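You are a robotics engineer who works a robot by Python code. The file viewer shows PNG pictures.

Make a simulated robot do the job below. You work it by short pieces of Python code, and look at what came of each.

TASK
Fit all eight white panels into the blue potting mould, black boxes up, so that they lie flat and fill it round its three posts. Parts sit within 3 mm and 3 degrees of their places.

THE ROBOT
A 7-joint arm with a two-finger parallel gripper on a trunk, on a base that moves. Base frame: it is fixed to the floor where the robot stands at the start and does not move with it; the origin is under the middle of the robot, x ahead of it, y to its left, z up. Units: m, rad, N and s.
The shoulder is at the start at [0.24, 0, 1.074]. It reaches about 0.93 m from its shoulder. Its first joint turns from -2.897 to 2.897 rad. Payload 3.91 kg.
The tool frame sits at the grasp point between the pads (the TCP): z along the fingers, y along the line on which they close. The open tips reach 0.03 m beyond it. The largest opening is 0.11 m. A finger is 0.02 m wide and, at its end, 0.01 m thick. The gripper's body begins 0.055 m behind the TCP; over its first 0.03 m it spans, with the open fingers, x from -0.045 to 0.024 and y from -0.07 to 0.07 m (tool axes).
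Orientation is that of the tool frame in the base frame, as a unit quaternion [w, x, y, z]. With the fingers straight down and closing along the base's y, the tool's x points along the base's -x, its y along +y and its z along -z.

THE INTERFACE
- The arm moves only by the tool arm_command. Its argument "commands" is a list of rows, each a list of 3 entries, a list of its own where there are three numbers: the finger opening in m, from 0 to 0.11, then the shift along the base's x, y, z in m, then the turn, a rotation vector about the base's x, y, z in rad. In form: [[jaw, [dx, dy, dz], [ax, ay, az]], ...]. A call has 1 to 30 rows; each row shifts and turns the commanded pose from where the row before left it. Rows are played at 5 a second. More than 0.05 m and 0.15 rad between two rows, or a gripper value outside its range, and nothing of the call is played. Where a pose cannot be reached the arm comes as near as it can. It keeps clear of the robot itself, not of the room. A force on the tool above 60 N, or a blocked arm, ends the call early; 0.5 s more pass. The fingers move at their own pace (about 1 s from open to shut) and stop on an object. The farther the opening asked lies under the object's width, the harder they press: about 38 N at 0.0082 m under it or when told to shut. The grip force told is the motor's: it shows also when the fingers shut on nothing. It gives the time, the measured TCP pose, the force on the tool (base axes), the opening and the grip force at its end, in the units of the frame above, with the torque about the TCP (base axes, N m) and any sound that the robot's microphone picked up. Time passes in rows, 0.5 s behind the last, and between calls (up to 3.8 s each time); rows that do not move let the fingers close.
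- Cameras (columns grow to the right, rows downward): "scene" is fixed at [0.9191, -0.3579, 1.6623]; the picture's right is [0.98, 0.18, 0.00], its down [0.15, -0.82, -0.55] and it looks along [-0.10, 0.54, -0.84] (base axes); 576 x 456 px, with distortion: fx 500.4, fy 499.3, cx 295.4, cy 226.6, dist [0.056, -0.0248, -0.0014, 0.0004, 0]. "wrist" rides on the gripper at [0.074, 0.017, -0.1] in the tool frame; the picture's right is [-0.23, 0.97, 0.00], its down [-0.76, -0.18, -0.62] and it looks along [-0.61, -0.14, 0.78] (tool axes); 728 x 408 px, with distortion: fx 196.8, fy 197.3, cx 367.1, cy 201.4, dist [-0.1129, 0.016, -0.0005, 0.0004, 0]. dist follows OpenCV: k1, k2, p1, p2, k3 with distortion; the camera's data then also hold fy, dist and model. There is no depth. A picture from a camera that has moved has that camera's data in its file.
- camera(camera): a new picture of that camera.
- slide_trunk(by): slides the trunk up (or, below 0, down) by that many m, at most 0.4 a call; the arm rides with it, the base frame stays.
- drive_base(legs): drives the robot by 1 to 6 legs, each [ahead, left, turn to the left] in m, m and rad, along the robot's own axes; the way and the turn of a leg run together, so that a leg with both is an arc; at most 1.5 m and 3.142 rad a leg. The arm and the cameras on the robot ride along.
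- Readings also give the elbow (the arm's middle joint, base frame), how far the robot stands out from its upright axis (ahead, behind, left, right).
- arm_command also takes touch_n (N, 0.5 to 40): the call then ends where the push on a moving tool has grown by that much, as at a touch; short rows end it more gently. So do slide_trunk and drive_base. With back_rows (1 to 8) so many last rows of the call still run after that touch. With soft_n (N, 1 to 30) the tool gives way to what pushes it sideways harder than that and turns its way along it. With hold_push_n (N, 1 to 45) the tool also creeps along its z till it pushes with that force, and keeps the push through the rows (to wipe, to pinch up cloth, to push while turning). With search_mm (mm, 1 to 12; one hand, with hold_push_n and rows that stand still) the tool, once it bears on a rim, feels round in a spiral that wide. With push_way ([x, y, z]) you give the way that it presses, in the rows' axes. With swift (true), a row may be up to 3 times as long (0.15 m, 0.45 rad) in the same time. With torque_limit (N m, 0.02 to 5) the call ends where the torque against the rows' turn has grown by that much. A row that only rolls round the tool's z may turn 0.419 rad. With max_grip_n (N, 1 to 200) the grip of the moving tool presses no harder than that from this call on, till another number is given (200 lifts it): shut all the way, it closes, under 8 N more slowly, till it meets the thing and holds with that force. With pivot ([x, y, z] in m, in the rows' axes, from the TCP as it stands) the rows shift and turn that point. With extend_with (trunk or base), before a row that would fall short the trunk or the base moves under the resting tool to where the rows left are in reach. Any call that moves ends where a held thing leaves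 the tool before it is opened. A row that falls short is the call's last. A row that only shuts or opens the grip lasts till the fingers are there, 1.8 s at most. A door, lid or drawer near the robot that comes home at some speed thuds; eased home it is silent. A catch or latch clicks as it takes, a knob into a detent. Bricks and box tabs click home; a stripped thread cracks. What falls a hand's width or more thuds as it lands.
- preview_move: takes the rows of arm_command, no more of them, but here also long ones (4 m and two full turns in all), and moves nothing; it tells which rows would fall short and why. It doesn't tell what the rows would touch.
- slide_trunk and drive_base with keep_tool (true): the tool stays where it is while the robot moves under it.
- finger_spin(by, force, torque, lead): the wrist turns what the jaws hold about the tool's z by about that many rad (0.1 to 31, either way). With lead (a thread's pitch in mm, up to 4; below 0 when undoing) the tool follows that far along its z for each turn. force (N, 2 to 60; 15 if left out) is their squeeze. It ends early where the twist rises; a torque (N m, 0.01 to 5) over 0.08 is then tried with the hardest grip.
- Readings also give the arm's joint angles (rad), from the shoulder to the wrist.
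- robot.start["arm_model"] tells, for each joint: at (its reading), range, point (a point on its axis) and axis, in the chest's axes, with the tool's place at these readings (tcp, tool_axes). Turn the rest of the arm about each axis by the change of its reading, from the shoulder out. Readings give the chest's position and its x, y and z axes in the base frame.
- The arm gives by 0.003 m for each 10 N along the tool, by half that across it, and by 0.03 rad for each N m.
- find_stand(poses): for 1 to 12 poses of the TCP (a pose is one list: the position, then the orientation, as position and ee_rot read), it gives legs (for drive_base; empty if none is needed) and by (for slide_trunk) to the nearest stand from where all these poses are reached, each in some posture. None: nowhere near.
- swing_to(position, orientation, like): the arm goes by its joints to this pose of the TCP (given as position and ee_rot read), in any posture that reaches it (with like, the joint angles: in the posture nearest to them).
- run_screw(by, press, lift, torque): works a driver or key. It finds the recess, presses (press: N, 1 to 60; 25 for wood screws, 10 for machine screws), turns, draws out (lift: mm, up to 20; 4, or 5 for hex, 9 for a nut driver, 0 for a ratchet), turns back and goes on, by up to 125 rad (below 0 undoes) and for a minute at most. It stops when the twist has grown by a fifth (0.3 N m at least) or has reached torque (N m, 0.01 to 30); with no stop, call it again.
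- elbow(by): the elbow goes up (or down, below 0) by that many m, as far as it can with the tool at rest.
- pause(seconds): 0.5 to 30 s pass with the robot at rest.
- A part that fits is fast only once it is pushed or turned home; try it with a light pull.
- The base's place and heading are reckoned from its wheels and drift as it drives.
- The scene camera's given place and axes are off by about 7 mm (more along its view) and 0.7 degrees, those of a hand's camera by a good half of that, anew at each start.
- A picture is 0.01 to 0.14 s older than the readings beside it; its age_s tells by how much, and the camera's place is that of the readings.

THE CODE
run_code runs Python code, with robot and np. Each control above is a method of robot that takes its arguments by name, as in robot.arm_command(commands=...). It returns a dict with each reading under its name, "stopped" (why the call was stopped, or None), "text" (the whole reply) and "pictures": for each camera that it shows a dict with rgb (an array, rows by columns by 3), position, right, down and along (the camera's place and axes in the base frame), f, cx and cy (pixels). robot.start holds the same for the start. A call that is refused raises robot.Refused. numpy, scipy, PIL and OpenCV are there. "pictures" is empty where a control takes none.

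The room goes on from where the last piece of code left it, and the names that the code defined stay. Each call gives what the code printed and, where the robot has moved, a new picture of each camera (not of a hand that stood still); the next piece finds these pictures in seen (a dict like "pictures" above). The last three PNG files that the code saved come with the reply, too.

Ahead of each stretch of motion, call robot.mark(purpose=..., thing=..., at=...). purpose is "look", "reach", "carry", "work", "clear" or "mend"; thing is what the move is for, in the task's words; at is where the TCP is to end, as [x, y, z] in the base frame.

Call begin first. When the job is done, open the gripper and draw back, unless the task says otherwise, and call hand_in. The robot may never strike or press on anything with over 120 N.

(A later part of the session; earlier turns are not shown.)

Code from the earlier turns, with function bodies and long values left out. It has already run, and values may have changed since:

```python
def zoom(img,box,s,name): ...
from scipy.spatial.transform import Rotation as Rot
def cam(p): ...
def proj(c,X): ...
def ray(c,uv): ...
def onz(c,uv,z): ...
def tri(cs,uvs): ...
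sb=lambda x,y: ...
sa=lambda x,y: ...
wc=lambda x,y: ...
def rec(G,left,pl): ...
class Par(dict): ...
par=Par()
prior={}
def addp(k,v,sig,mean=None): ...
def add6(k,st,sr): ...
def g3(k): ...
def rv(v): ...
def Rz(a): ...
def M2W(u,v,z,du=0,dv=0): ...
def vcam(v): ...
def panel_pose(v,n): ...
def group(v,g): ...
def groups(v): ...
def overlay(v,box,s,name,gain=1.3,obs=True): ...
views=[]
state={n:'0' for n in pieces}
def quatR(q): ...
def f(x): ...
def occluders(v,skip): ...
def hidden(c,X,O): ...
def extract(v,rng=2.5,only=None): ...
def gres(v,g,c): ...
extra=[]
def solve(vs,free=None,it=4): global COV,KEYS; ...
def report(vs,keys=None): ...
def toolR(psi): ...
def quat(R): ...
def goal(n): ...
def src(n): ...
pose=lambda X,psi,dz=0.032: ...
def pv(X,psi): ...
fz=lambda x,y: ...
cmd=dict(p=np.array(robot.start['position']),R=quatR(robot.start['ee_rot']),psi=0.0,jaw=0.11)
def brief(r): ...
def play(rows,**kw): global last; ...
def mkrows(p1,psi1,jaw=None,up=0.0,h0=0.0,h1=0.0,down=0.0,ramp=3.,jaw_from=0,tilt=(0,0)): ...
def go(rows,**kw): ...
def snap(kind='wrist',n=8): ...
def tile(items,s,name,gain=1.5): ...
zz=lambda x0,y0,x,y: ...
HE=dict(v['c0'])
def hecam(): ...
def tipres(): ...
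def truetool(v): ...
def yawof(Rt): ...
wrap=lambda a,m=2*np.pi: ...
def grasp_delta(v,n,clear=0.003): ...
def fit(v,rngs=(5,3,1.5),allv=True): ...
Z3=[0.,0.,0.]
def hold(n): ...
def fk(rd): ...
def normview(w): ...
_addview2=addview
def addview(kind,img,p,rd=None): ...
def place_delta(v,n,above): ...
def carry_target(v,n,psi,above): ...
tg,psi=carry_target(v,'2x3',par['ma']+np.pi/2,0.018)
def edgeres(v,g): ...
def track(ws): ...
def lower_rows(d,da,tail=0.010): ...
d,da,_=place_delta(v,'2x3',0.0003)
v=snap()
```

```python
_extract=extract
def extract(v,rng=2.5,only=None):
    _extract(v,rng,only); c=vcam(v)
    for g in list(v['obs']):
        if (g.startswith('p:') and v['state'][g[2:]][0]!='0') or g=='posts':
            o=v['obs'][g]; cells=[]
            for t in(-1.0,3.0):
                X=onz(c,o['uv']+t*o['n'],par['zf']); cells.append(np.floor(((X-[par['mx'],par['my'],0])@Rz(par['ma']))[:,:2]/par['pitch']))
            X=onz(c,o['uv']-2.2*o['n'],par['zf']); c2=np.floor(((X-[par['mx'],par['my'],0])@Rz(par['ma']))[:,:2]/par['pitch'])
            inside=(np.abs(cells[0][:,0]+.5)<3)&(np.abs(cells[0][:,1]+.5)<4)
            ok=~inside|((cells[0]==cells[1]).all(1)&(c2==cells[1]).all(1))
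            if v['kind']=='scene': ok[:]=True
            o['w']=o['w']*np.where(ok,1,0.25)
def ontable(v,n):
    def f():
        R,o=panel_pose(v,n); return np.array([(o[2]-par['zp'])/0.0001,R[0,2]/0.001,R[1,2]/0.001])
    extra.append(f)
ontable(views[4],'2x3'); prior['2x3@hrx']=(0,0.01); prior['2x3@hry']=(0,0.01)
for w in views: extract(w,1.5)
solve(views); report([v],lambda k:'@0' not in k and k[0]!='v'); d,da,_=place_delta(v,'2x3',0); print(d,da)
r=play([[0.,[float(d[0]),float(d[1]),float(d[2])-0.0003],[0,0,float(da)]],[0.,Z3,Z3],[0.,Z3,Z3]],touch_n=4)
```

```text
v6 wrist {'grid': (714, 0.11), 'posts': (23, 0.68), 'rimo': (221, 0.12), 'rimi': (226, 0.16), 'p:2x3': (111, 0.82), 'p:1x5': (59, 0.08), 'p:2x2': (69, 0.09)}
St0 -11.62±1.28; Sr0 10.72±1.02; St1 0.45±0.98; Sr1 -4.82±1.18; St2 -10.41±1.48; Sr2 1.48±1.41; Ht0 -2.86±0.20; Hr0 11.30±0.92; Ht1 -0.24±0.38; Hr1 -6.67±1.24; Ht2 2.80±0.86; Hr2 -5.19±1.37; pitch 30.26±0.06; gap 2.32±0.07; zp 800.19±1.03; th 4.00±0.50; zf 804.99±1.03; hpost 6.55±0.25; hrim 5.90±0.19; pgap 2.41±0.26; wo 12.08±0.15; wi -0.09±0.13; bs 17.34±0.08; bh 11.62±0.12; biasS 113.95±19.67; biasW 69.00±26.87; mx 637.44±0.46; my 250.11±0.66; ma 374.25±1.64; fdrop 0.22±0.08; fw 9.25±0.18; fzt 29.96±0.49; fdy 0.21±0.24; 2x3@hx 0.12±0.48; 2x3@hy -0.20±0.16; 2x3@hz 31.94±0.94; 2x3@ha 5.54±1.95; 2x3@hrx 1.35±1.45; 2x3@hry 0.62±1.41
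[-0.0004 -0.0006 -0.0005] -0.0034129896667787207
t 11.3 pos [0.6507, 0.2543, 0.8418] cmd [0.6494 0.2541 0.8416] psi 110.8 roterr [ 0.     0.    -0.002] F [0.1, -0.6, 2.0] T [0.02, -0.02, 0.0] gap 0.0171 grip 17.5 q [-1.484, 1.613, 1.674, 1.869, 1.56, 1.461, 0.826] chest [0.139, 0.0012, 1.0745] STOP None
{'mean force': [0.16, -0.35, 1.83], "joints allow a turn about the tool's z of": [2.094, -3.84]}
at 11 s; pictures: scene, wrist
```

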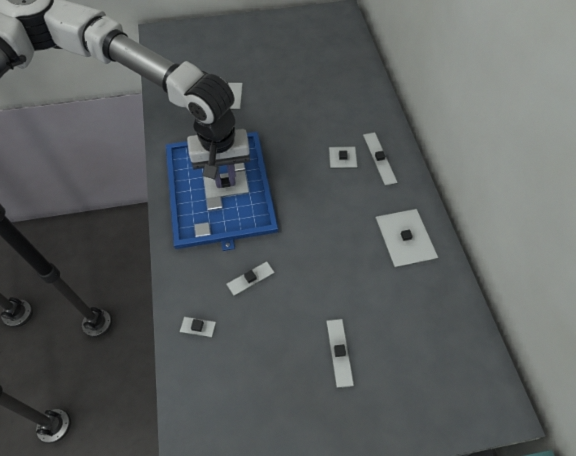

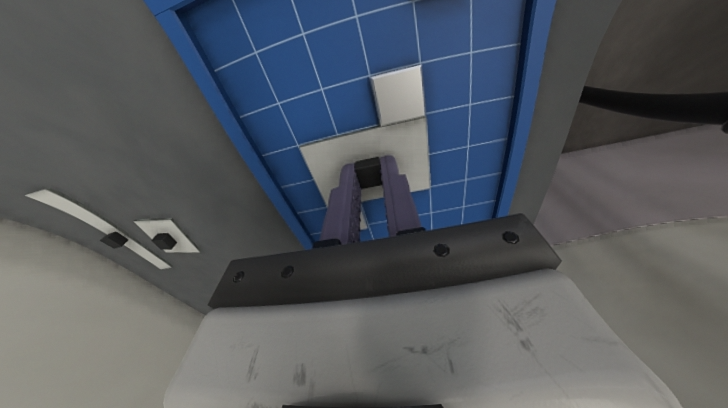

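```python
def inmould(d): return (Rz(-par['ma'])@d*1000).round(2)
v=snap(); fit(v); report([v],lambda k:'@h' in k); d,da,_=place_delta(v,'2x3',0); print(inmould(d),da); track(views[-3:])
overlay(v,(280,40,460,220),6,'a.png')
```

```text
v7 wrist {'grid': (711, 0.1), 'posts': (24, 0.62), 'rimo': (221, 0.12), 'rimi': (224, 0.16), 'p:2x3': (112, 0.43), 'p:1x5': (59, 0.07), 'p:2x2': (68, 0.13)}
2x3@hx 0.14±0.48; 2x3@hy -0.21±0.16; 2x3@hz 31.87±0.94; 2x3@ha 4.76±1.88; 2x3@hrx 1.25±1.43; 2x3@hry 0.68±1.39
[ 0.67  0.35 -0.09] 0.0067054171037952415
v5 tip-cmd [ 1.41  1.07 -1.39] rot [-0.4  2.3  1.7]
v6 tip-cmd [ 1.74  1.49 -0.9 ] rot [-0.7  2.3  5.5]
v7 tip-cmd [ 1.24  0.91 -0.53] rot [ 0.   0.8 -0.1]
at 11 s; pictures: a.png
```

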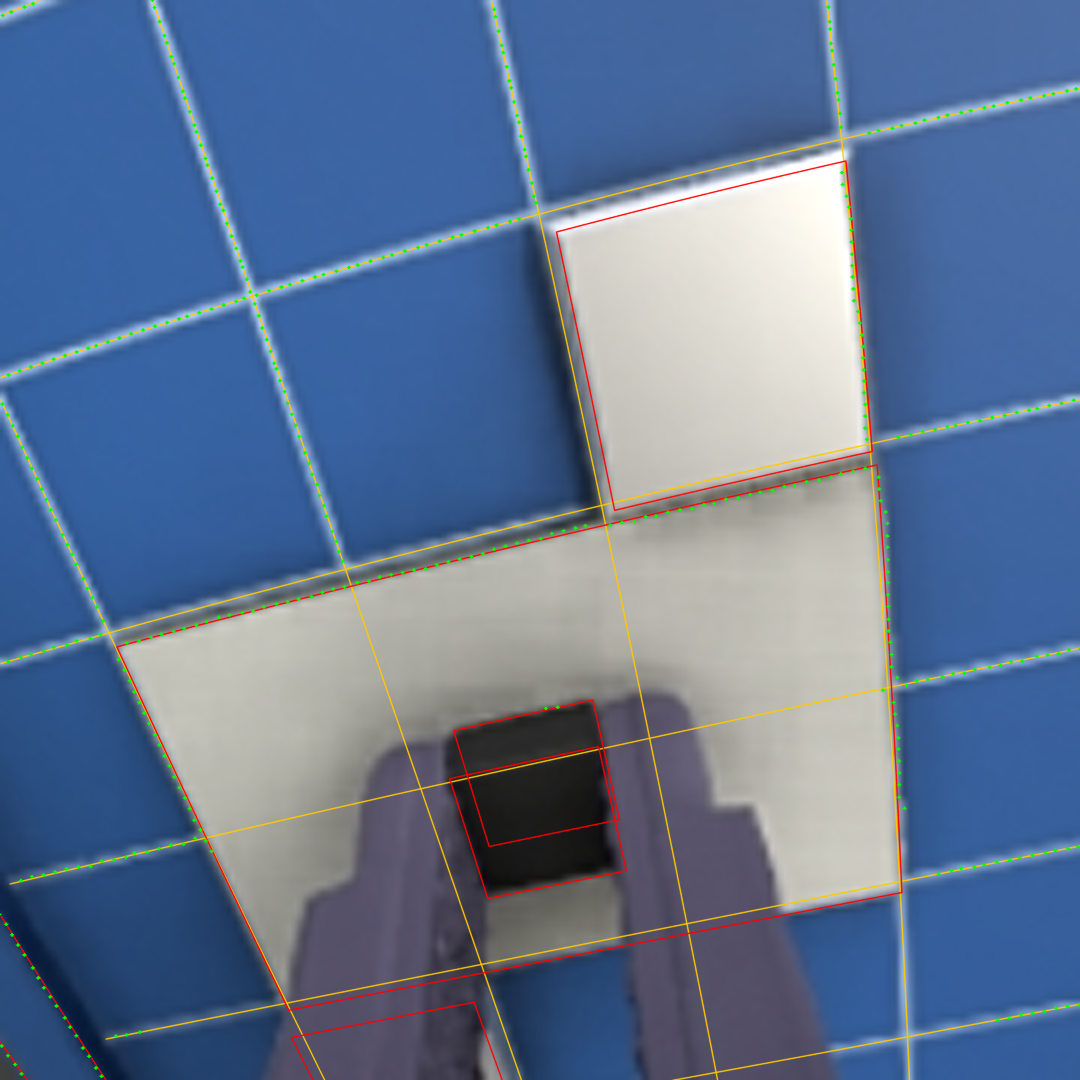

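```python
play([[0.,[float(d[0]*.9),float(d[1]*.9),0.0005],[0,0,float(da*.8)]],[0.,Z3,Z3]])
OPEN=0.032
NAME=lambda n:f"white panel ({n[0]} x {n[2]} cells)"
def release(n,op=OPEN):
    robot.mark(purpose='clear',thing=NAME(n),at=list(map(float,cmd['p']+[0,0,0.02])))
    play([[op,Z3,Z3]])
    g,b=goal(n); state[n]='m'; addp(n+'@mx',g[0],0.003); addp(n+'@my',g[1],0.003); addp(n+'@ma',b,0.03)
def seat():
    for n in state:
        if state[n]=='m':
            g,b=goal(n); print(n,'off',inmould(np.array([par[n+'@mx']-g[0],par[n+'@my']-g[1],0]))[:2],'deg',round(np.degrees(par[n+'@ma']-b),2))
OFF=np.array([0.0014,0.0006,-0.0014])
def reach(n,psi_near,above=0.022,h=0.06):
    s,a=src(n); psi=psi_near+wrap(a-psi_near,np.pi/2)
    robot.mark(purpose='reach',thing=NAME(n)+', by its black box',at=list(map(float,s+[0,0,0.0325])))
    return go(mkrows(s+[0,0,0.0325+above]-OFF,psi,jaw=OPEN,up=0.02,h0=h,h1=h,jaw_from=3))
release('2x3'); v1=snap()
r=reach('1x2',np.pi/2)
fit(v1); seat()
```

```text
t 11.8 pos [0.6508, 0.2541, 0.8402] cmd [0.6499 0.2546 0.8421] psi 111.1 roterr [-0.0011 -0.0016  0.0043] F [-0.6, -0.3, 1.2] T [0.02, -0.02, -0.04] gap 0.0171 grip 17.5 q [-1.482, 1.613, 1.674, 1.868, 1.56, 1.461, 0.817] chest [0.1391, 0.0012, 1.0744] STOP None
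{"joints allow a turn about the tool's z of": [2.094, -3.84]}
t 12.6 pos [0.6508, 0.2541, 0.8402] cmd [0.6499 0.2546 0.8421] psi 111.1 roterr [-0.0011 -0.0016  0.0043] F [-0.4, -0.8, -0.8] T [0.01, 0.02, -0.01] gap 0.032 grip 0.0 q [-1.482, 1.613, 1.674, 1.868, 1.56, 1.461, 0.817] chest [0.1391, 0.0012, 1.0745] STOP None
{'mean force': [0.06, 0.1, -0.15], "joints allow a turn about the tool's z of": [2.094, -3.84]}
t 15.2 pos [0.6807, -0.0606, 0.8546] cmd [ 0.6788 -0.0601  0.8562] psi 90.42 roterr [-0.0028 -0.     -0.0045] F [-0.2, 0.2, -1.3] T [-0.01, 0.01, 0.0] gap 0.032 grip 0.0 q [-0.867, 1.639, 1.649, 2.014, 1.545, 1.468, 0.422] chest [0.1391, 0.0013, 1.074] STOP None
{"joints allow a turn about the tool's z of": [2.443, -3.491]}
2x3 off [-0.33 -0.52] deg -0.76
at 15 s; pictures: scene, wrist
```

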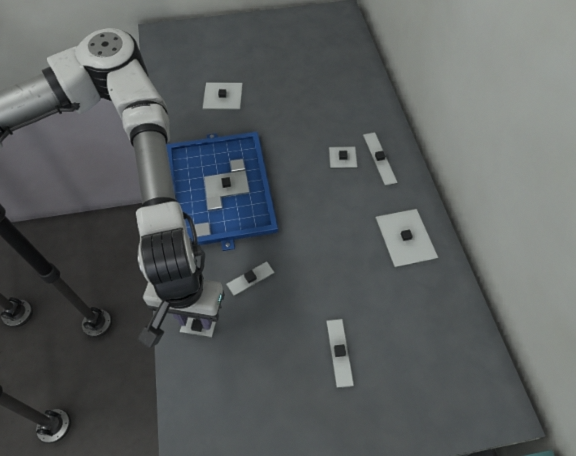

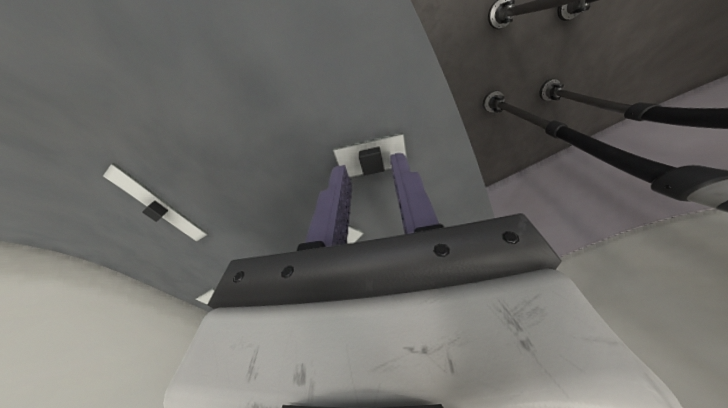

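```python
v=snap(); fit(v); report([v],lambda k:'@' not in k and (k[0]!='v' or k.startswith(v['id']))); print(grasp_delta(v,'1x2',0.0025)); track(views[-3:]); seat()
overlay(v,(150,0,600,260),3,'a.png')
```

```text
v9 wrist {'p:3x4': (13, 0.25), 'p:1x4': (113, 0.09), 'p:1x3': (5, 0.14), 'p:1x2': (48, 0.21)}
St0 -12.34±1.14; Sr0 11.36±0.94; St1 1.32±0.89; Sr1 -4.71±1.05; St2 -10.42±1.35; Sr2 1.04±1.22; Ht0 -2.89±0.18; Hr0 11.68±0.74; Ht1 -0.24±0.37; Hr1 -6.69±1.06; Ht2 2.03±0.79; Hr2 -5.44±1.20; pitch 30.22±0.05; gap 2.33±0.06; zp 800.99±0.92; th 4.02±0.42; zf 805.82±0.92; hpost 6.88±0.17; hrim 5.85±0.18; pgap 2.81±0.21; wo 12.07±0.15; wi -0.09±0.13; bs 17.31±0.08; bh 11.65±0.12; biasS 120.02±19.12; biasW 85.92±26.10; mx 637.10±0.35; my 249.58±0.54; ma 373.77±1.42; fdrop 0.15±0.07; fw 9.33±0.17; fzt 30.00±0.49; fdy 0.41±0.22; v9t0 0.68±0.31; v9r0 0.81±1.00; v9t1 -0.99±0.38; v9r1 -0.84±0.94; v9t2 0.24±0.29; v9r2 0.45±0.83
(array([-0.001 ,  0.0017, -0.0215]), np.float64(0.0004831906802609254))
v7 tip-cmd [ 0.9   1.   -0.57] rot [-0.2  0.7 -0.2]
v8 tip-cmd [ 1.39  0.62 -1.07] rot [-0.2  0.5  3.5]
v9 tip-cmd [ 1.97 -1.06 -1.18] rot [-1.2 -1.6 -0.9]
2x3 off [-0.28 -0.58] deg -0.89
at 15 s; pictures: a.png
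```

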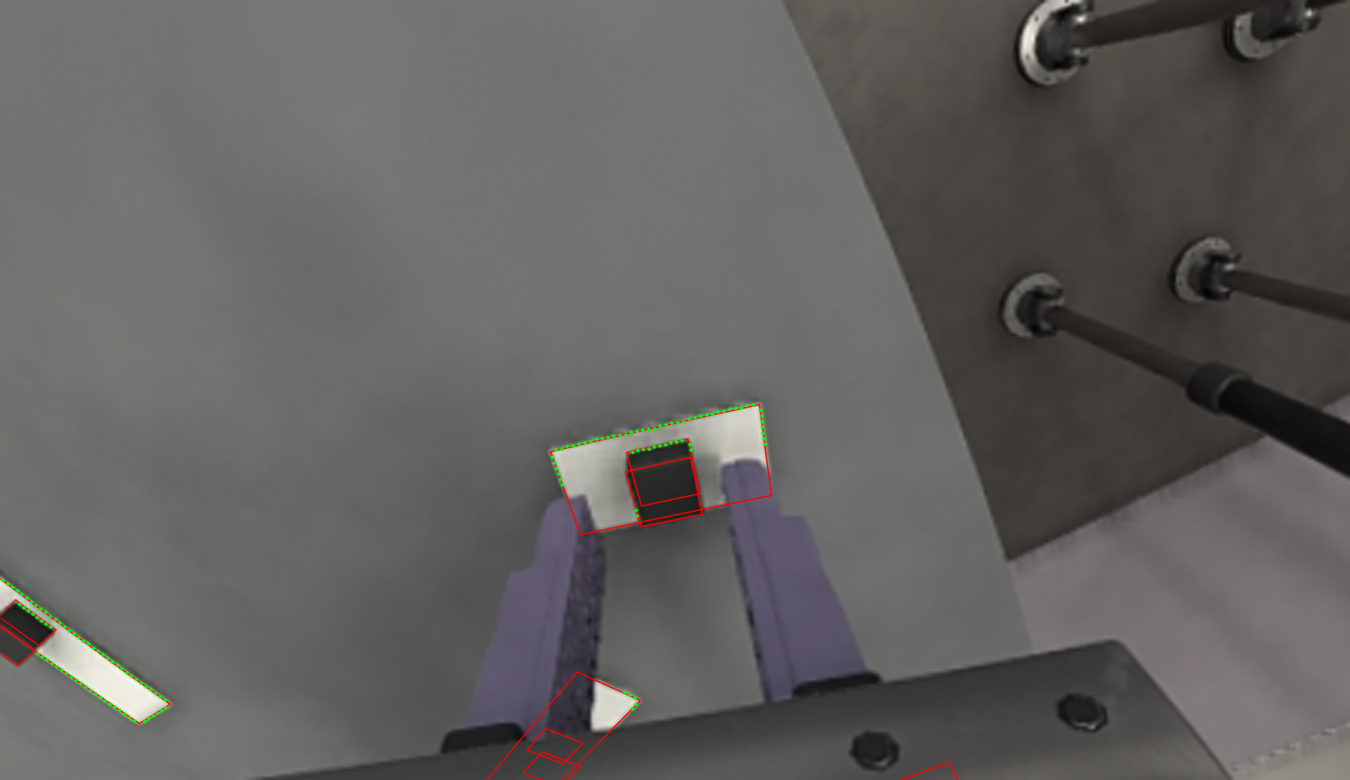

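```python
def grasp(v,n):
    d,da=grasp_delta(v,n,0.0025)
    rows=[[OPEN,[float(d[0]*f),float(d[1]*f),float(d[2]*g)],[0,0,float(da*f)]] for f,g in((.6,.25),(.4,.4),(0,.25),(0,.1))]+[[0.,Z3,Z3],[0.,Z3,Z3]]
    r=play(rows); assert r['stopped'] is None and 0.015<r['finger_gap']<0.019
    hold(n); w=snap(); ontable(w,n); fit(w); report([w],lambda k:k.startswith(n+'@h')); return w
def carry(w,n,psi,above=0.014,h0=0.06,h1=0.05):
    tg,psi=carry_target(w,n,psi,above)
    robot.mark(purpose='carry',thing=NAME(n)+' into the blue potting mould',at=list(map(float,tg-[0,0,above])))
    return go(mkrows(tg,psi,up=0.02,h0=h0,h1=h1,down=0.012))
w=grasp(v,'1x2'); overlay(w,(290,110,450,220),7,'a.png')
r=carry(w,'1x2',par['ma'])
```

```text
t 17.7 pos [0.6795, -0.058, 0.8332] cmd [ 0.6777 -0.0584  0.8347] psi 90.45 roterr [-0.0028 -0.0028 -0.005 ] F [1.1, -0.6, 0.0] T [0.0, 0.0, 0.0] gap 0.017 grip 18.4 q [-0.869, 1.613, 1.691, 2.016, 1.587, 1.44, 0.421] chest [0.1391, 0.0012, 1.074] STOP None
{'mean force': [-0.38, 0.22, -0.05], "joints allow a turn about the tool's z of": [2.443, -3.491]}
v10 wrist {'p:3x4': (14, 0.11), 'p:1x4': (95, 0.09), 'p:1x2': (58, 0.22)}
1x2@hx 0.53±0.40; 1x2@hy -0.24±0.15; 1x2@hz 31.59±0.83; 1x2@ha -2.00±3.44; 1x2@hrx -2.98±1.47; 1x2@hry -2.15±1.55
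t 20.8 pos [0.6569, 0.1607, 0.8566] cmd [0.6552 0.1608 0.8575] psi 21.58 roterr [ 0.002   0.0004 -0.0003] F [0.5, 0.6, -0.4] T [-0.01, 0.01, -0.01] gap 0.017 grip 18.2 q [-1.368, 1.576, 1.62, 2.005, 1.588, 1.527, 2.128] chest [0.1389, 0.0003, 1.0778] STOP None
{"joints allow a turn about the tool's z of": [0.873, -5.061]}
at 21 s; pictures: scene, wrist, a.png
```

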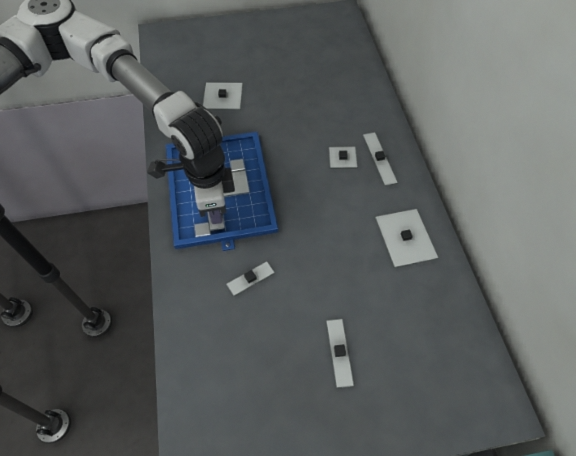

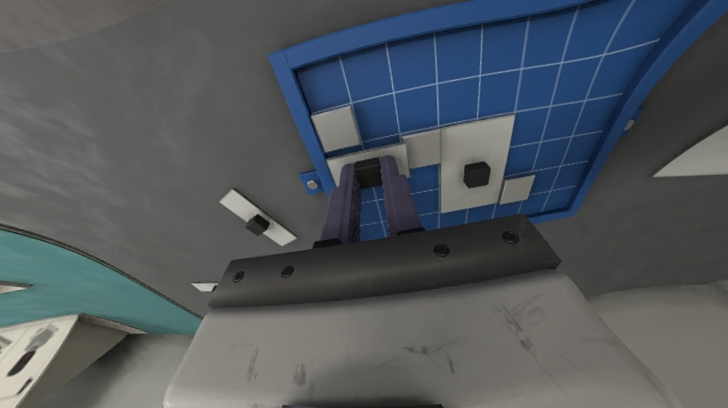

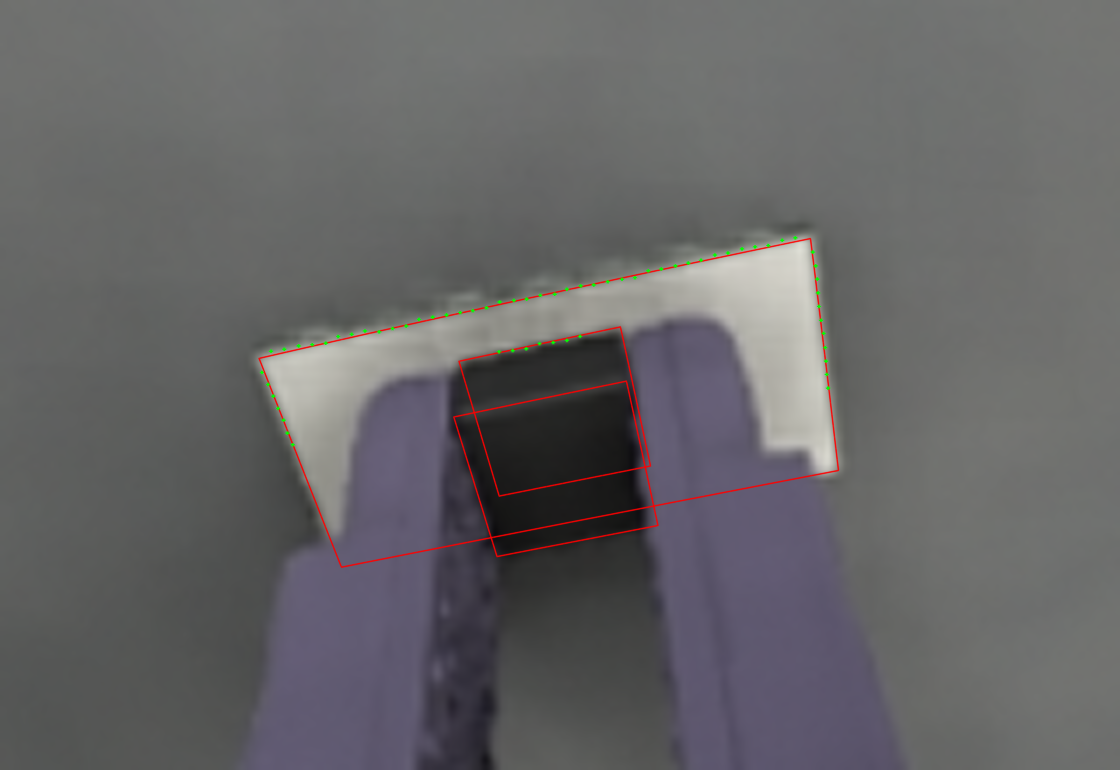

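```python
def gres(v,g,c):
    o=v['obs'][g]; S=group(v,g)[o['k']]; X=S[:,0]+o['s'][:,None]*(S[:,1]-S[:,0]); t=g.split(':')[0]
    if t=='p': X[:,2]-=o['facing']*(par['fdrop']+par[v['id']+'tf'])
    b={'p':1,'posts':1,'bt':-1,'bb':-1}.get(t,0)
    return ((proj(c,X)-o['uv'])*o['n']).sum(1)+(b*par['biasS' if v['kind']=='scene' else 'biasW'] if b else 0)
for q in views: addp(q['id']+'tf',0,0.0006)
_addview3=addview
def addview(kind,img,p,rd=None):
    v=_addview3(kind,img,p,rd); addp(v['id']+'tf',0,0.0006); return v
def ontable(v,n):
    def f():
        R,o=panel_pose(v,n); s,a=src(n)
        return np.array([(o[2]-par['zp'])/0.0001,R[0,2]/0.001,R[1,2]/0.001,(o-s)@v['Rt'][:,0]/0.0002,(par[n+'@hy']-par['hy0'])/0.0001,wrap(par[n+'@ha']-par['ha0'],np.pi/2)/0.002])
    extra.append(f)
addp('hy0',0,0.0003); addp('ha0',0,0.002)
extra[:]=[tipres]; ontable(views[4],'2x3'); ontable(views[10],'1x2')
def hover(n):
    v=snap(); fit(v); report([v],lambda k:k.startswith(n+'@h') or k in('pitch','gap','th','wi','pgap','hy0','ha0',v['id']+'tf')); d,da,nz=place_delta(v,n,0); print('delta',inmould(d),da,nz); track(views[-2:]); seat()
    overlay(v,(220,20,560,240),4.4,'a.png'); return v,d,da
v,d,da=hover('1x2')
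```

```text
v11 wrist {'grid': (663, 0.11), 'posts': (70, 0.19), 'rimo': (209, 0.22), 'rimi': (209, 0.13), 'p:2x3': (145, 0.5), 'p:1x4': (22, 0.2), 'p:1x3': (73, 0.14), 'p:1x2': (45, 0.24)}
pitch 30.14±0.04; gap 2.39±0.07; th 3.94±0.23; pgap 2.49±0.16; wi -0.14±0.05; 1x2@hx 0.99±0.33; 1x2@hy -0.17±0.13; 1x2@hz 30.84±0.75; 1x2@ha 0.53±1.89; 1x2@hrx -3.22±1.43; 1x2@hry -2.20±1.54; hy0 -0.06±0.14; ha0 1.04±1.48; v11tf 0.38±0.20
delta [  0.1   -2.6  -14.42] -0.00605404629734152 [ 0.001  -0.0066  1.    ]
v10 tip-cmd [ 1.21 -0.38 -1.68] rot [-2.2 -3.2 -2.3]
v11 tip-cmd [ 0.92  0.99 -1.2 ] rot [2.8 1.9 0.9]
2x3 off [-0.18 -0.62] deg -0.78
at 21 s; pictures: a.png
```

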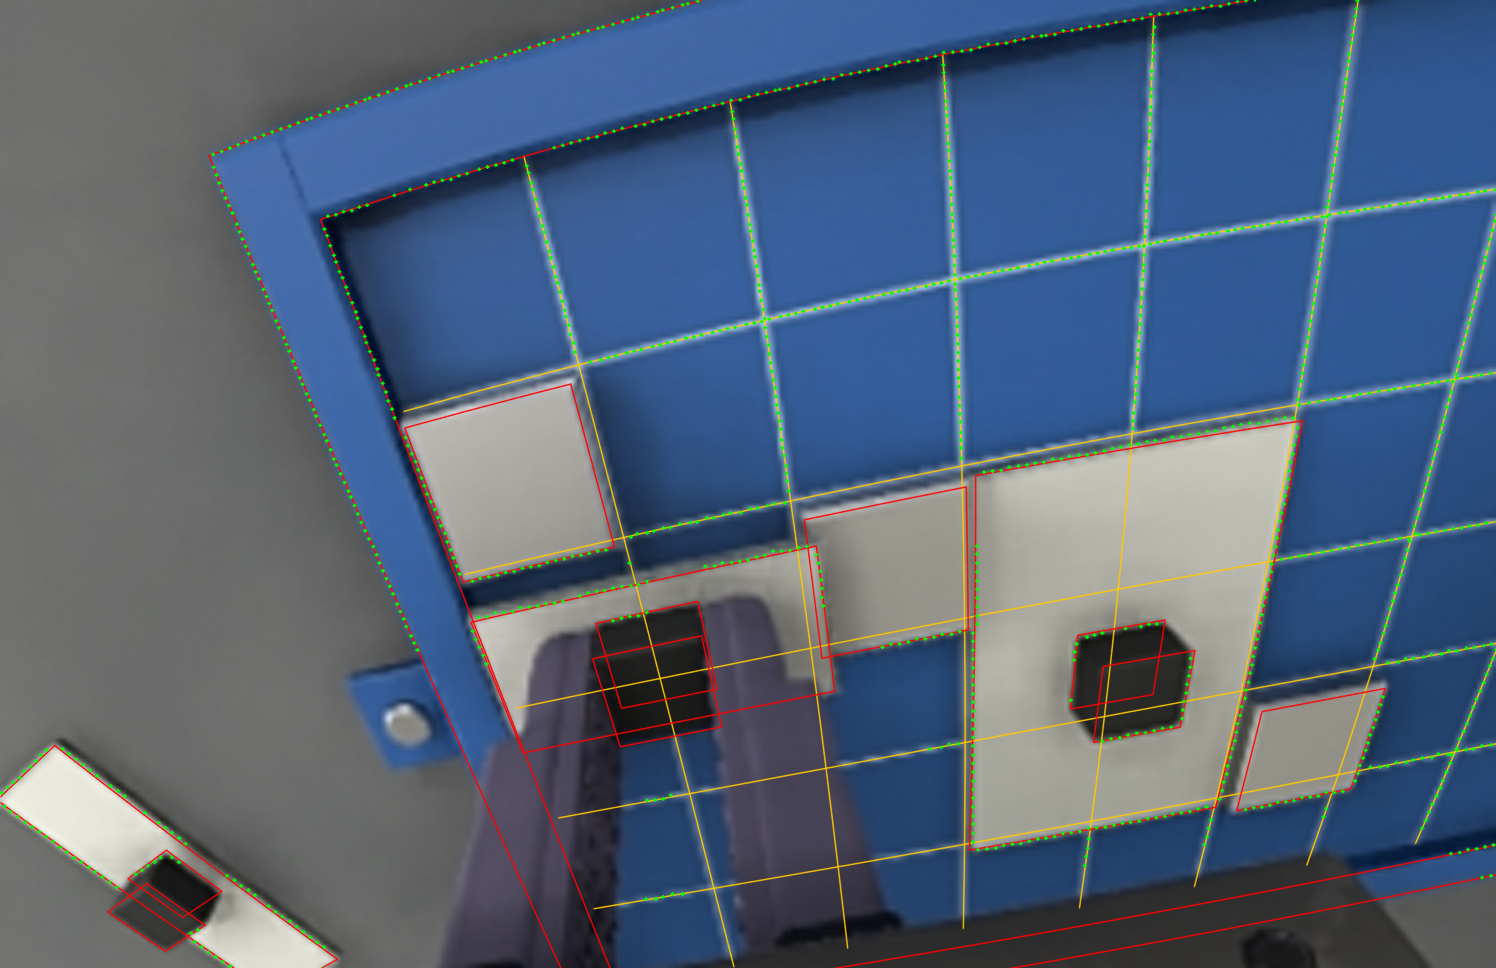

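```python
views[8]['skip']={'p:2x3'}; views[8]['obs'].pop('p:2x3',None); solve(views,it=2); extract(v,1.5); solve(views,it=2); seat()
def lower(v,n,bias=(0,0)):
    d,da,_=place_delta(v,n,-0.0003); d=d+Rz(par['ma'])@[bias[0],bias[1],0]; print(inmould(d),da)
    j=cmd['jaw']; z1=d[2]+0.009
    rows=[[j,[float(d[0]*f),float(d[1]*f),float(z1*g)],[0,0,float(da*f)]] for f,g in((.7,.3),(.3,.33),(0,.37))]+[[j,[0,0,-0.009*g],Z3] for g in(.27,.28,.27,.18)]+[[j,Z3,Z3]]*2
    return play(rows,touch_n=5)
r=lower(v,'1x2',(0,0.0003))
```

```text
2x3 off [-0.13 -0.68] deg 0.06
[  0.09  -2.3  -14.79] -0.006029591831565817
t 22.7 pos [0.6585, 0.1583, 0.8401] cmd [0.6561 0.1587 0.8427] psi 21.24 roterr [ 0.0039  0.0007 -0.0006] F [0.0, -0.9, -1.0] T [0.05, 0.01, 0.02] gap 0.017 grip 18.2 q [-1.361, 1.56, 1.646, 2.002, 1.614, 1.508, 2.129] chest [0.1389, 0.0003, 1.0778] STOP None
{'mean force': [-0.36, 0.14, -0.26], "joints allow a turn about the tool's z of": [0.873, -5.236]}
at 23 s; pictures: scene, wrist
```

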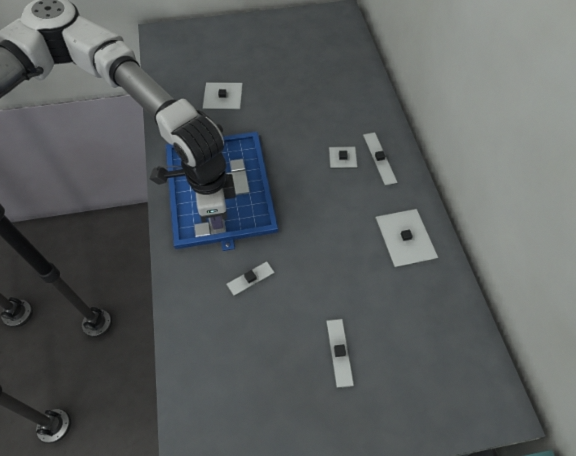

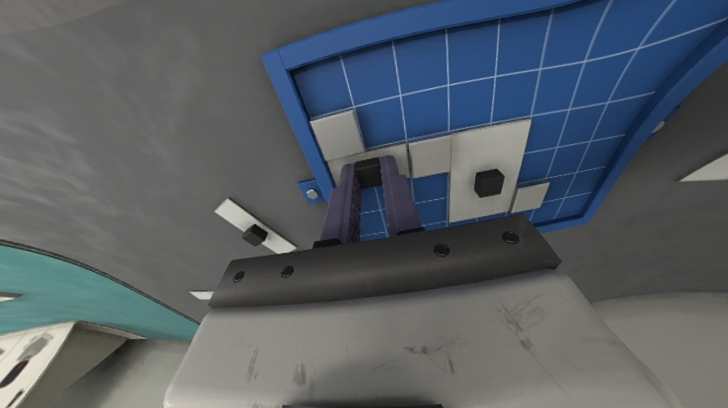

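```python
v,d,da=hover('1x2')
```

```text
v12 wrist {'grid': (637, 0.14), 'posts': (43, 0.18), 'rimo': (201, 0.23), 'rimi': (215, 0.2), 'p:2x3': (119, 0.52), 'p:1x4': (20, 0.22), 'p:1x3': (60, 0.12), 'p:1x2': (19, 0.32)}
pitch 30.12±0.04; gap 2.34±0.06; th 3.52±0.29; pgap 2.33±0.14; wi -0.15±0.04; 1x2@hx 1.20±0.31; 1x2@hy -0.14±0.13; 1x2@hz 30.56±0.73; 1x2@ha 0.68±1.82; 1x2@hrx -3.09±1.42; 1x2@hry -2.20±1.53; hy0 -0.03±0.14; ha0 0.99±1.46; v12tf 0.41±0.19
delta [-0.07  0.27  0.24] 0.001030264961842775 [ 0.0008 -0.0063  1.    ]
v11 tip-cmd [ 1.25  0.83 -1.31] rot [2.9 1.8 0.7]
v12 tip-cmd [ 1.52  0.33 -1.54] rot [ 2.6  1.8 -0.7]
2x3 off [ 0.13 -0.48] deg -0.46
at 23 s; pictures: a.png
```

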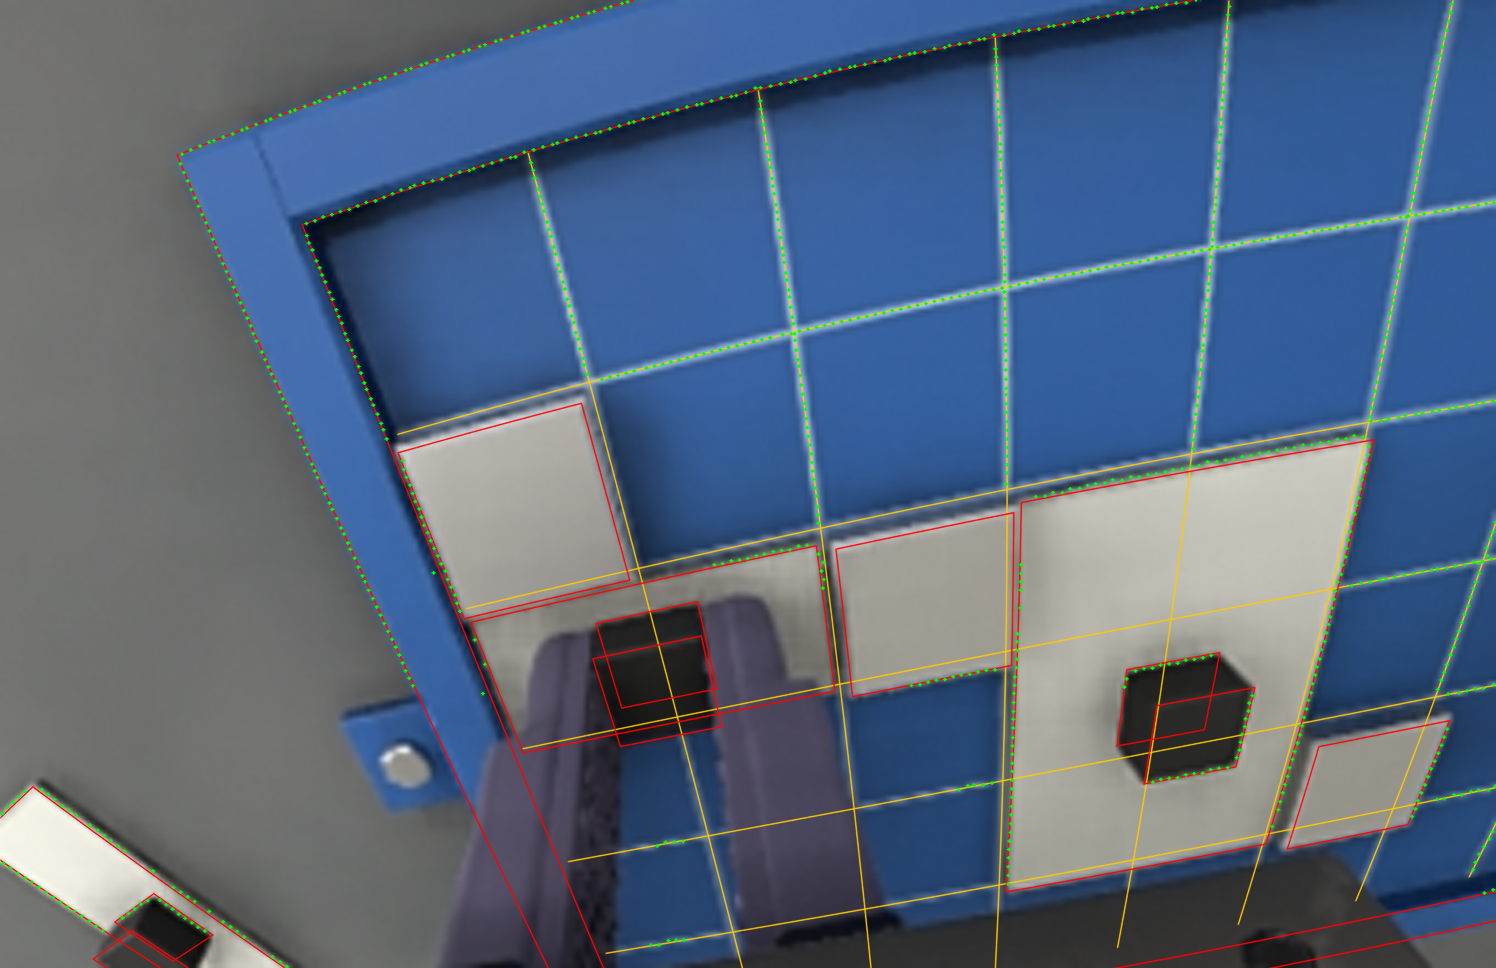

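```python
def release(v,n,op=0.030):
    robot.mark(purpose='clear',thing=NAME(n),at=list(map(float,cmd['p']+[0,0,0.02])))
    play([[op,Z3,Z3]])
    g,b=goal(n); state[n]='m'; addp(n+'@mx',g[0],0.003); addp(n+'@my',g[1],0.003); addp(n+'@ma',b,0.03)
    tie(v,n)
def tie(v,n):
    def f():
        R,o=panel_pose(v,n); return np.array([(o[0]-par[n+'@mx'])/0.0003,(o[1]-par[n+'@my'])/0.0003,wrap(np.arctan2(R[1,0]-R[0,1],R[0,0]+R[1,1])-par[n+'@ma'],np.pi/2)/0.004])
    extra.append(f)
release(v,'1x2'); r=reach('1x3',np.radians(133))
```

```text
t 23.5 pos [0.6585, 0.1583, 0.8401] cmd [0.6561 0.1587 0.8427] psi 21.24 roterr [ 0.0039  0.0007 -0.0006] F [-0.4, 0.2, 0.3] T [-0.02, 0.03, 0.01] gap 0.0299 grip 0.1 q [-1.361, 1.56, 1.646, 2.002, 1.613, 1.508, 2.129] chest [0.1389, 0.0003, 1.0778] STOP None
{'mean force': [0.32, 0.07, -0.25], "joints allow a turn about the tool's z of": [0.873, -5.236]}
t 27.5 pos [0.7504, 0.0495, 0.8579] cmd [0.7483 0.0501 0.8583] psi 133.03 roterr [ 0.0045  0.0002 -0.0054] F [0.2, 0.5, 0.7] T [0.01, -0.02, -0.02] gap 0.0331 grip 0.1 q [-0.972, 1.646, 1.66, 1.761, 1.515, 1.473, 0.044] chest [0.1396, -0.0, 1.0731] STOP None
{"joints allow a turn about the tool's z of": [2.967, -2.967]}
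at 28 s; pictures: scene, wrist
```

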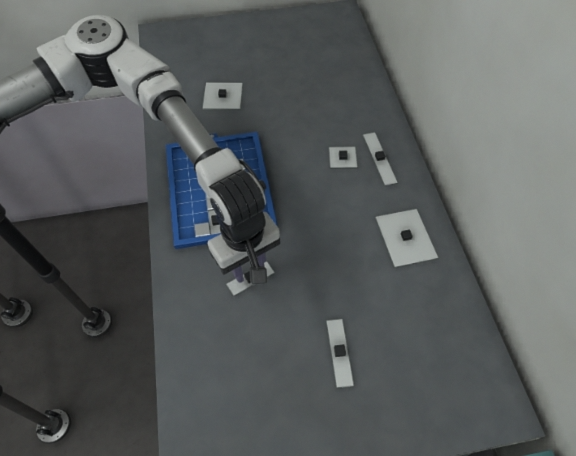

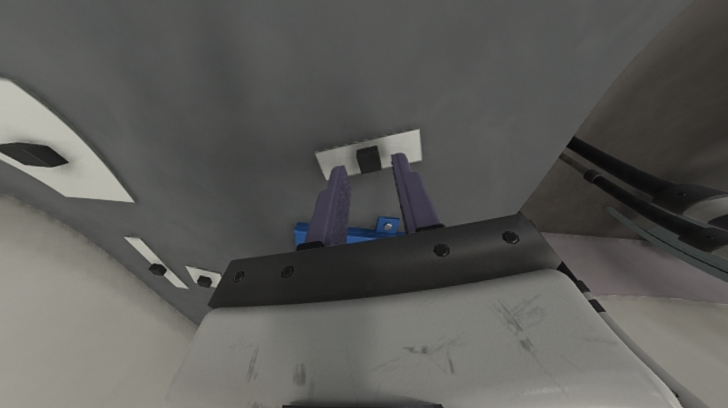

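```python
def prelook(n):
    v=snap(); fit(v); report([v],lambda k:k.startswith(v['id']) or k in('Ht2','zp','pitch') or k[0]=='B'); print(grasp_delta(v,n,0.0025)); track(views[-1:]); seat()
    overlay(v,(130,0,630,270),3,'a.png'); return v
v=prelook('1x3')
```

```text
v13 wrist {'p:3x4': (36, 0.09), 'p:1x5': (72, 0.09), 'p:2x2': (27, 0.14), 'p:1x3': (75, 0.15)}
Ht2 0.79±0.62; pitch 30.13±0.04; zp 802.30±0.72; v13t0 -0.53±0.36; v13r0 -0.67±0.76; v13t1 0.08±0.25; v13r1 -1.32±0.97; v13t2 -0.73±0.25; v13r2 0.32±0.68; v13tf -0.05±0.18
(array([ 0.0002,  0.0004, -0.0221]), np.float64(0.005471325732766097))
v13 tip-cmd [ 1.29  0.24 -1.42] rot [ 3.3 -0.2 -5.1]
2x3 off [ 0.25 -0.4 ] deg -0.74
1x2 off [ 0.05 -0.26] deg -0.06
at 28 s; pictures: a.png
```

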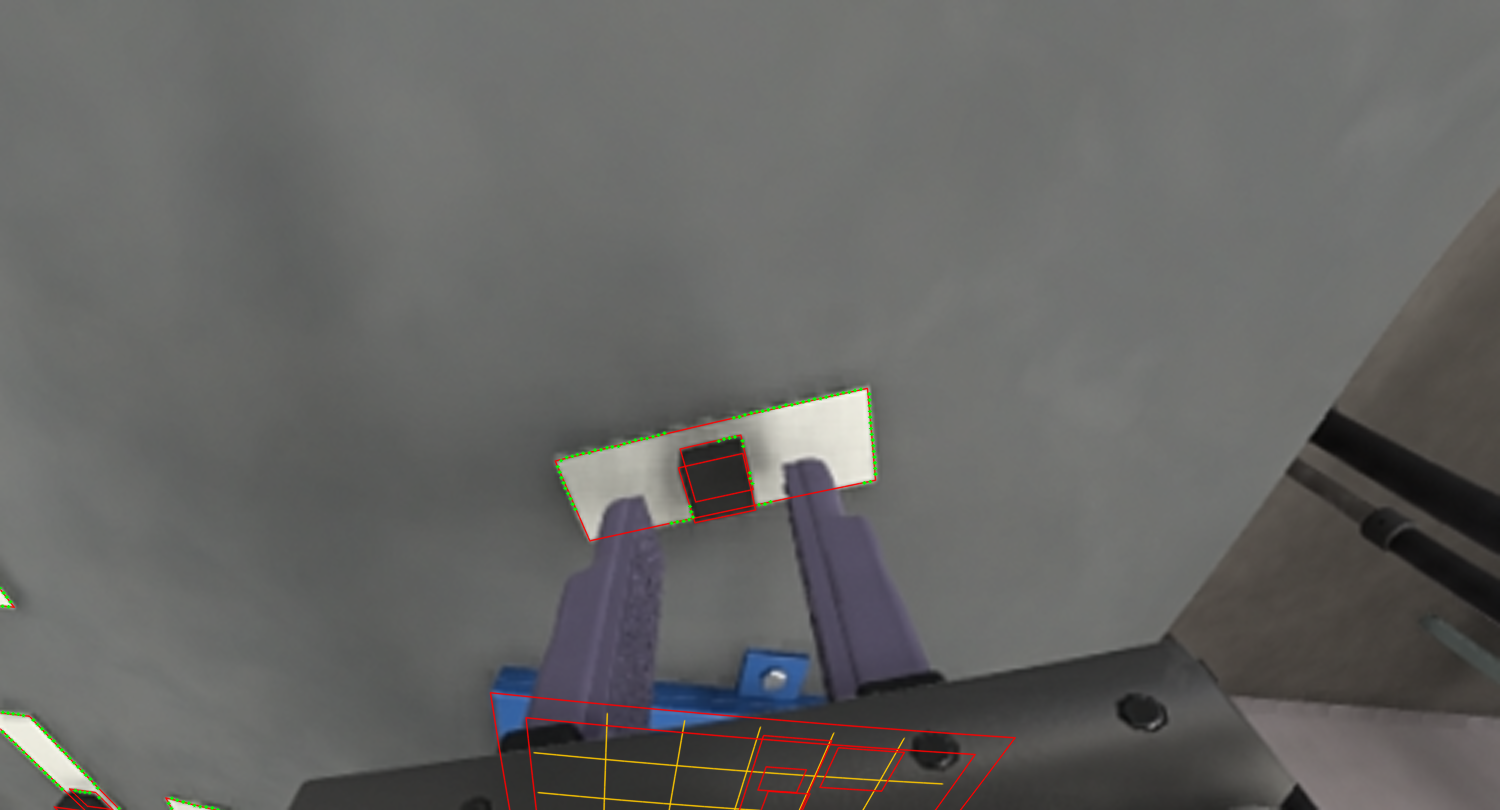

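```python
w=grasp(v,'1x3'); overlay(w,(290,110,450,220),7,'a.png')
def carry(w,n,psi,above=0.014,h0=0.06,h1=0.05):
    tg,psi=carry_target(w,n,psi,above)
    Rt,t=truetool(w); e=t-w['cmd']['p']; ey=wrap(yawof(Rt)-w['cmd']['psi'])
    tg=tg+e-OFF; psi+=ey
    robot.mark(purpose='carry',thing=NAME(n)+' into the blue potting mould',at=list(map(float,tg+OFF-[0,0,above])))
    return go(mkrows(tg,psi,up=0.02,h0=h0,h1=h1,down=0.012))
r=carry(w,'1x3',par['ma'],h0=0.045,h1=0.035)
```

```text
t 30.1 pos [0.7502, 0.0519, 0.8337] cmd [0.7486 0.0505 0.8362] psi 133.34 roterr [ 0.0026  0.001  -0.0046] F [0.0, -0.2, -1.1] T [0.01, 0.02, -0.03] gap 0.0172 grip 17.3 q [-0.969, 1.618, 1.695, 1.754, 1.548, 1.443, 0.037] chest [0.1397, -0.0, 1.0731] STOP None
{'mean force': [-0.08, -0.15, 0.2], "joints allow a turn about the tool's z of": [2.967, -2.967]}
v14 wrist {'p:3x4': (13, 0.07), 'p:1x5': (72, 0.13), 'p:2x2': (29, 0.12), 'p:1x3': (52, 0.14)}
1x3@hx -0.24±0.27; 1x3@hy -0.04±0.12; 1x3@hz 31.73±0.67; 1x3@ha 3.58±1.64; 1x3@hrx -1.94±1.26; 1x3@hry 2.37±1.38
t 34.2 pos [0.7027, 0.2889, 0.8576] cmd [0.7006 0.2892 0.8578] psi 21.08 roterr [0.0036 0.0027 0.0022] F [0.6, -0.3, -0.7] T [0.0, 0.0, 0.0] gap 0.0172 grip 18.3 q [-1.37, 1.602, 1.628, 1.625, 1.545, 1.517, 2.519] chest [0.1397, -0.0, 1.0731] STOP None
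{"joints allow a turn about the tool's z of": [0.349, -5.76]}
at 34 s; pictures: scene, wrist, a.png
```

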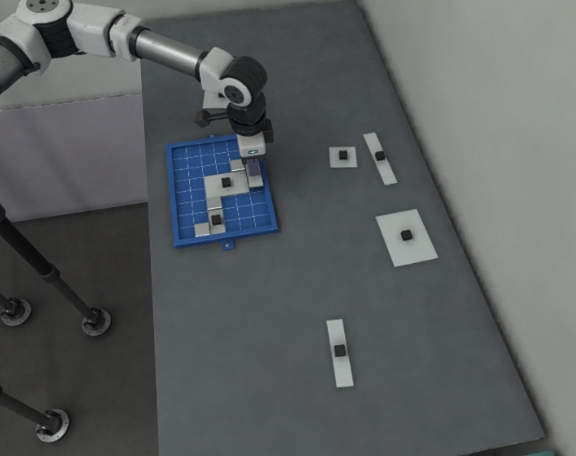

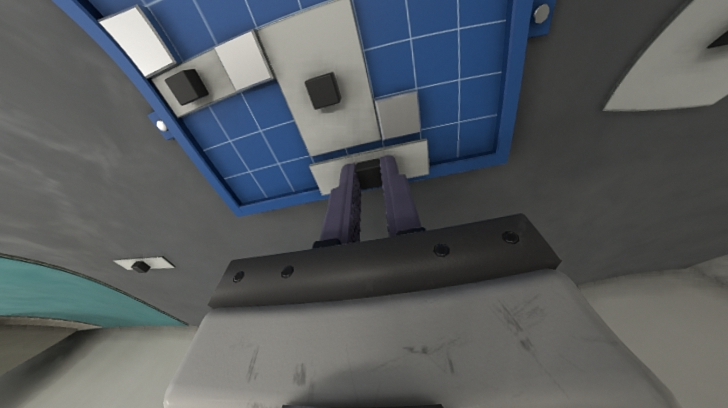

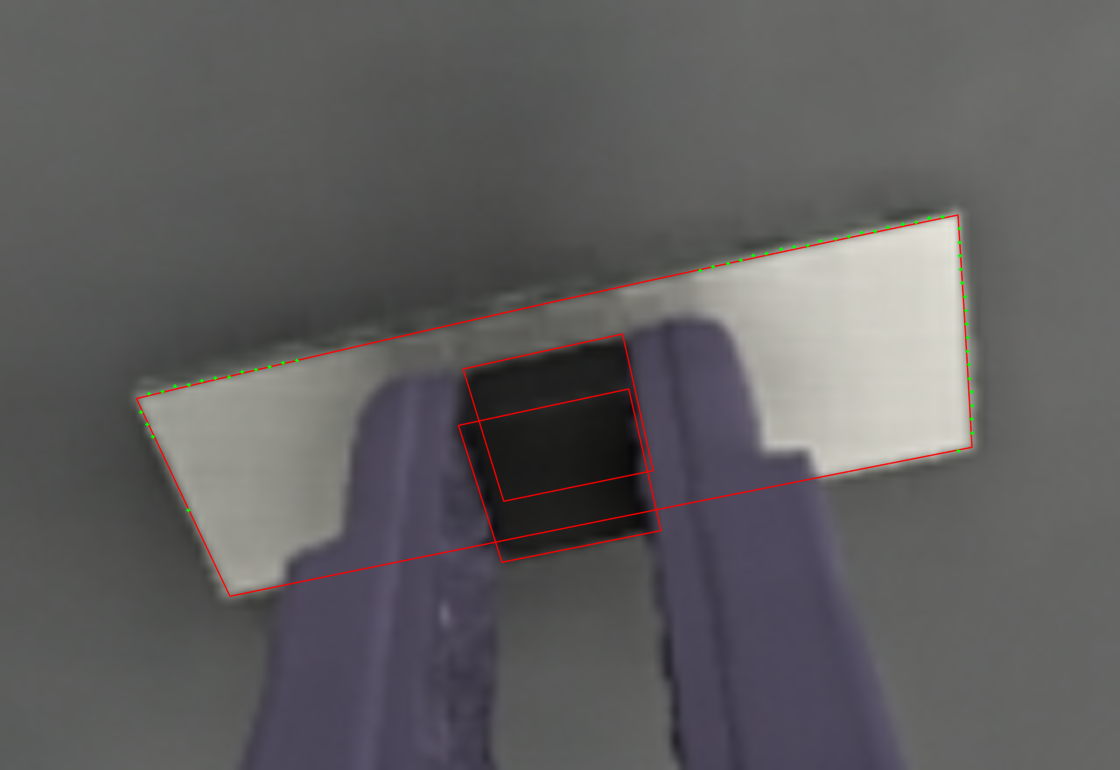

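```python
v,d,da=hover('1x3'); print(edgeres(v,'p:2x3')); tile([(v['img'],(280,20,460,220))],6,'b.png',1.2)
```

```text
v15 wrist {'grid': (509, 0.11), 'posts': (59, 0.75), 'rimo': (214, 0.12), 'rimi': (214, 0.27), 'p:3x3': (9, 0.13), 'p:2x3': (190, 0.53), 'p:1x4': (53, 0.14), 'p:1x3': (65, 0.22), 'p:1x2': (52, 0.32)}
pitch 30.11±0.03; gap 2.40±0.06; th 3.01±0.11; pgap 2.33±0.13; wi -0.14±0.04; hy0 0.01±0.12; ha0 1.56±1.33; 1x3@hx -0.03±0.24; 1x3@hy 0.00±0.12; 1x3@hz 31.35±0.65; 1x3@ha 3.52±1.44; 1x3@hrx -2.11±1.23; 1x3@hry 2.63±1.36; v15tf -0.15±0.18
delta [ -0.14  -1.54 -15.25] -0.0020392885314407527 [ 0.0079 -0.0034  1.    ]
v14 tip-cmd [ 2.09  0.83 -2.18] rot [ 3.5  0.1 -3.2]
v15 tip-cmd [ 1.3   1.73 -0.64] rot [2.4 4.7 1.6]
2x3 off [ 0.67 -0.21] deg -0.65
1x2 off [ 0.19 -0.73] deg -0.08
{0: (34, -0.06, False), 1: (69, 0.05, True), 2: (25, 0.28, False), 3: (62, -0.23, False)}
at 34 s; pictures: a.png, b.png
```

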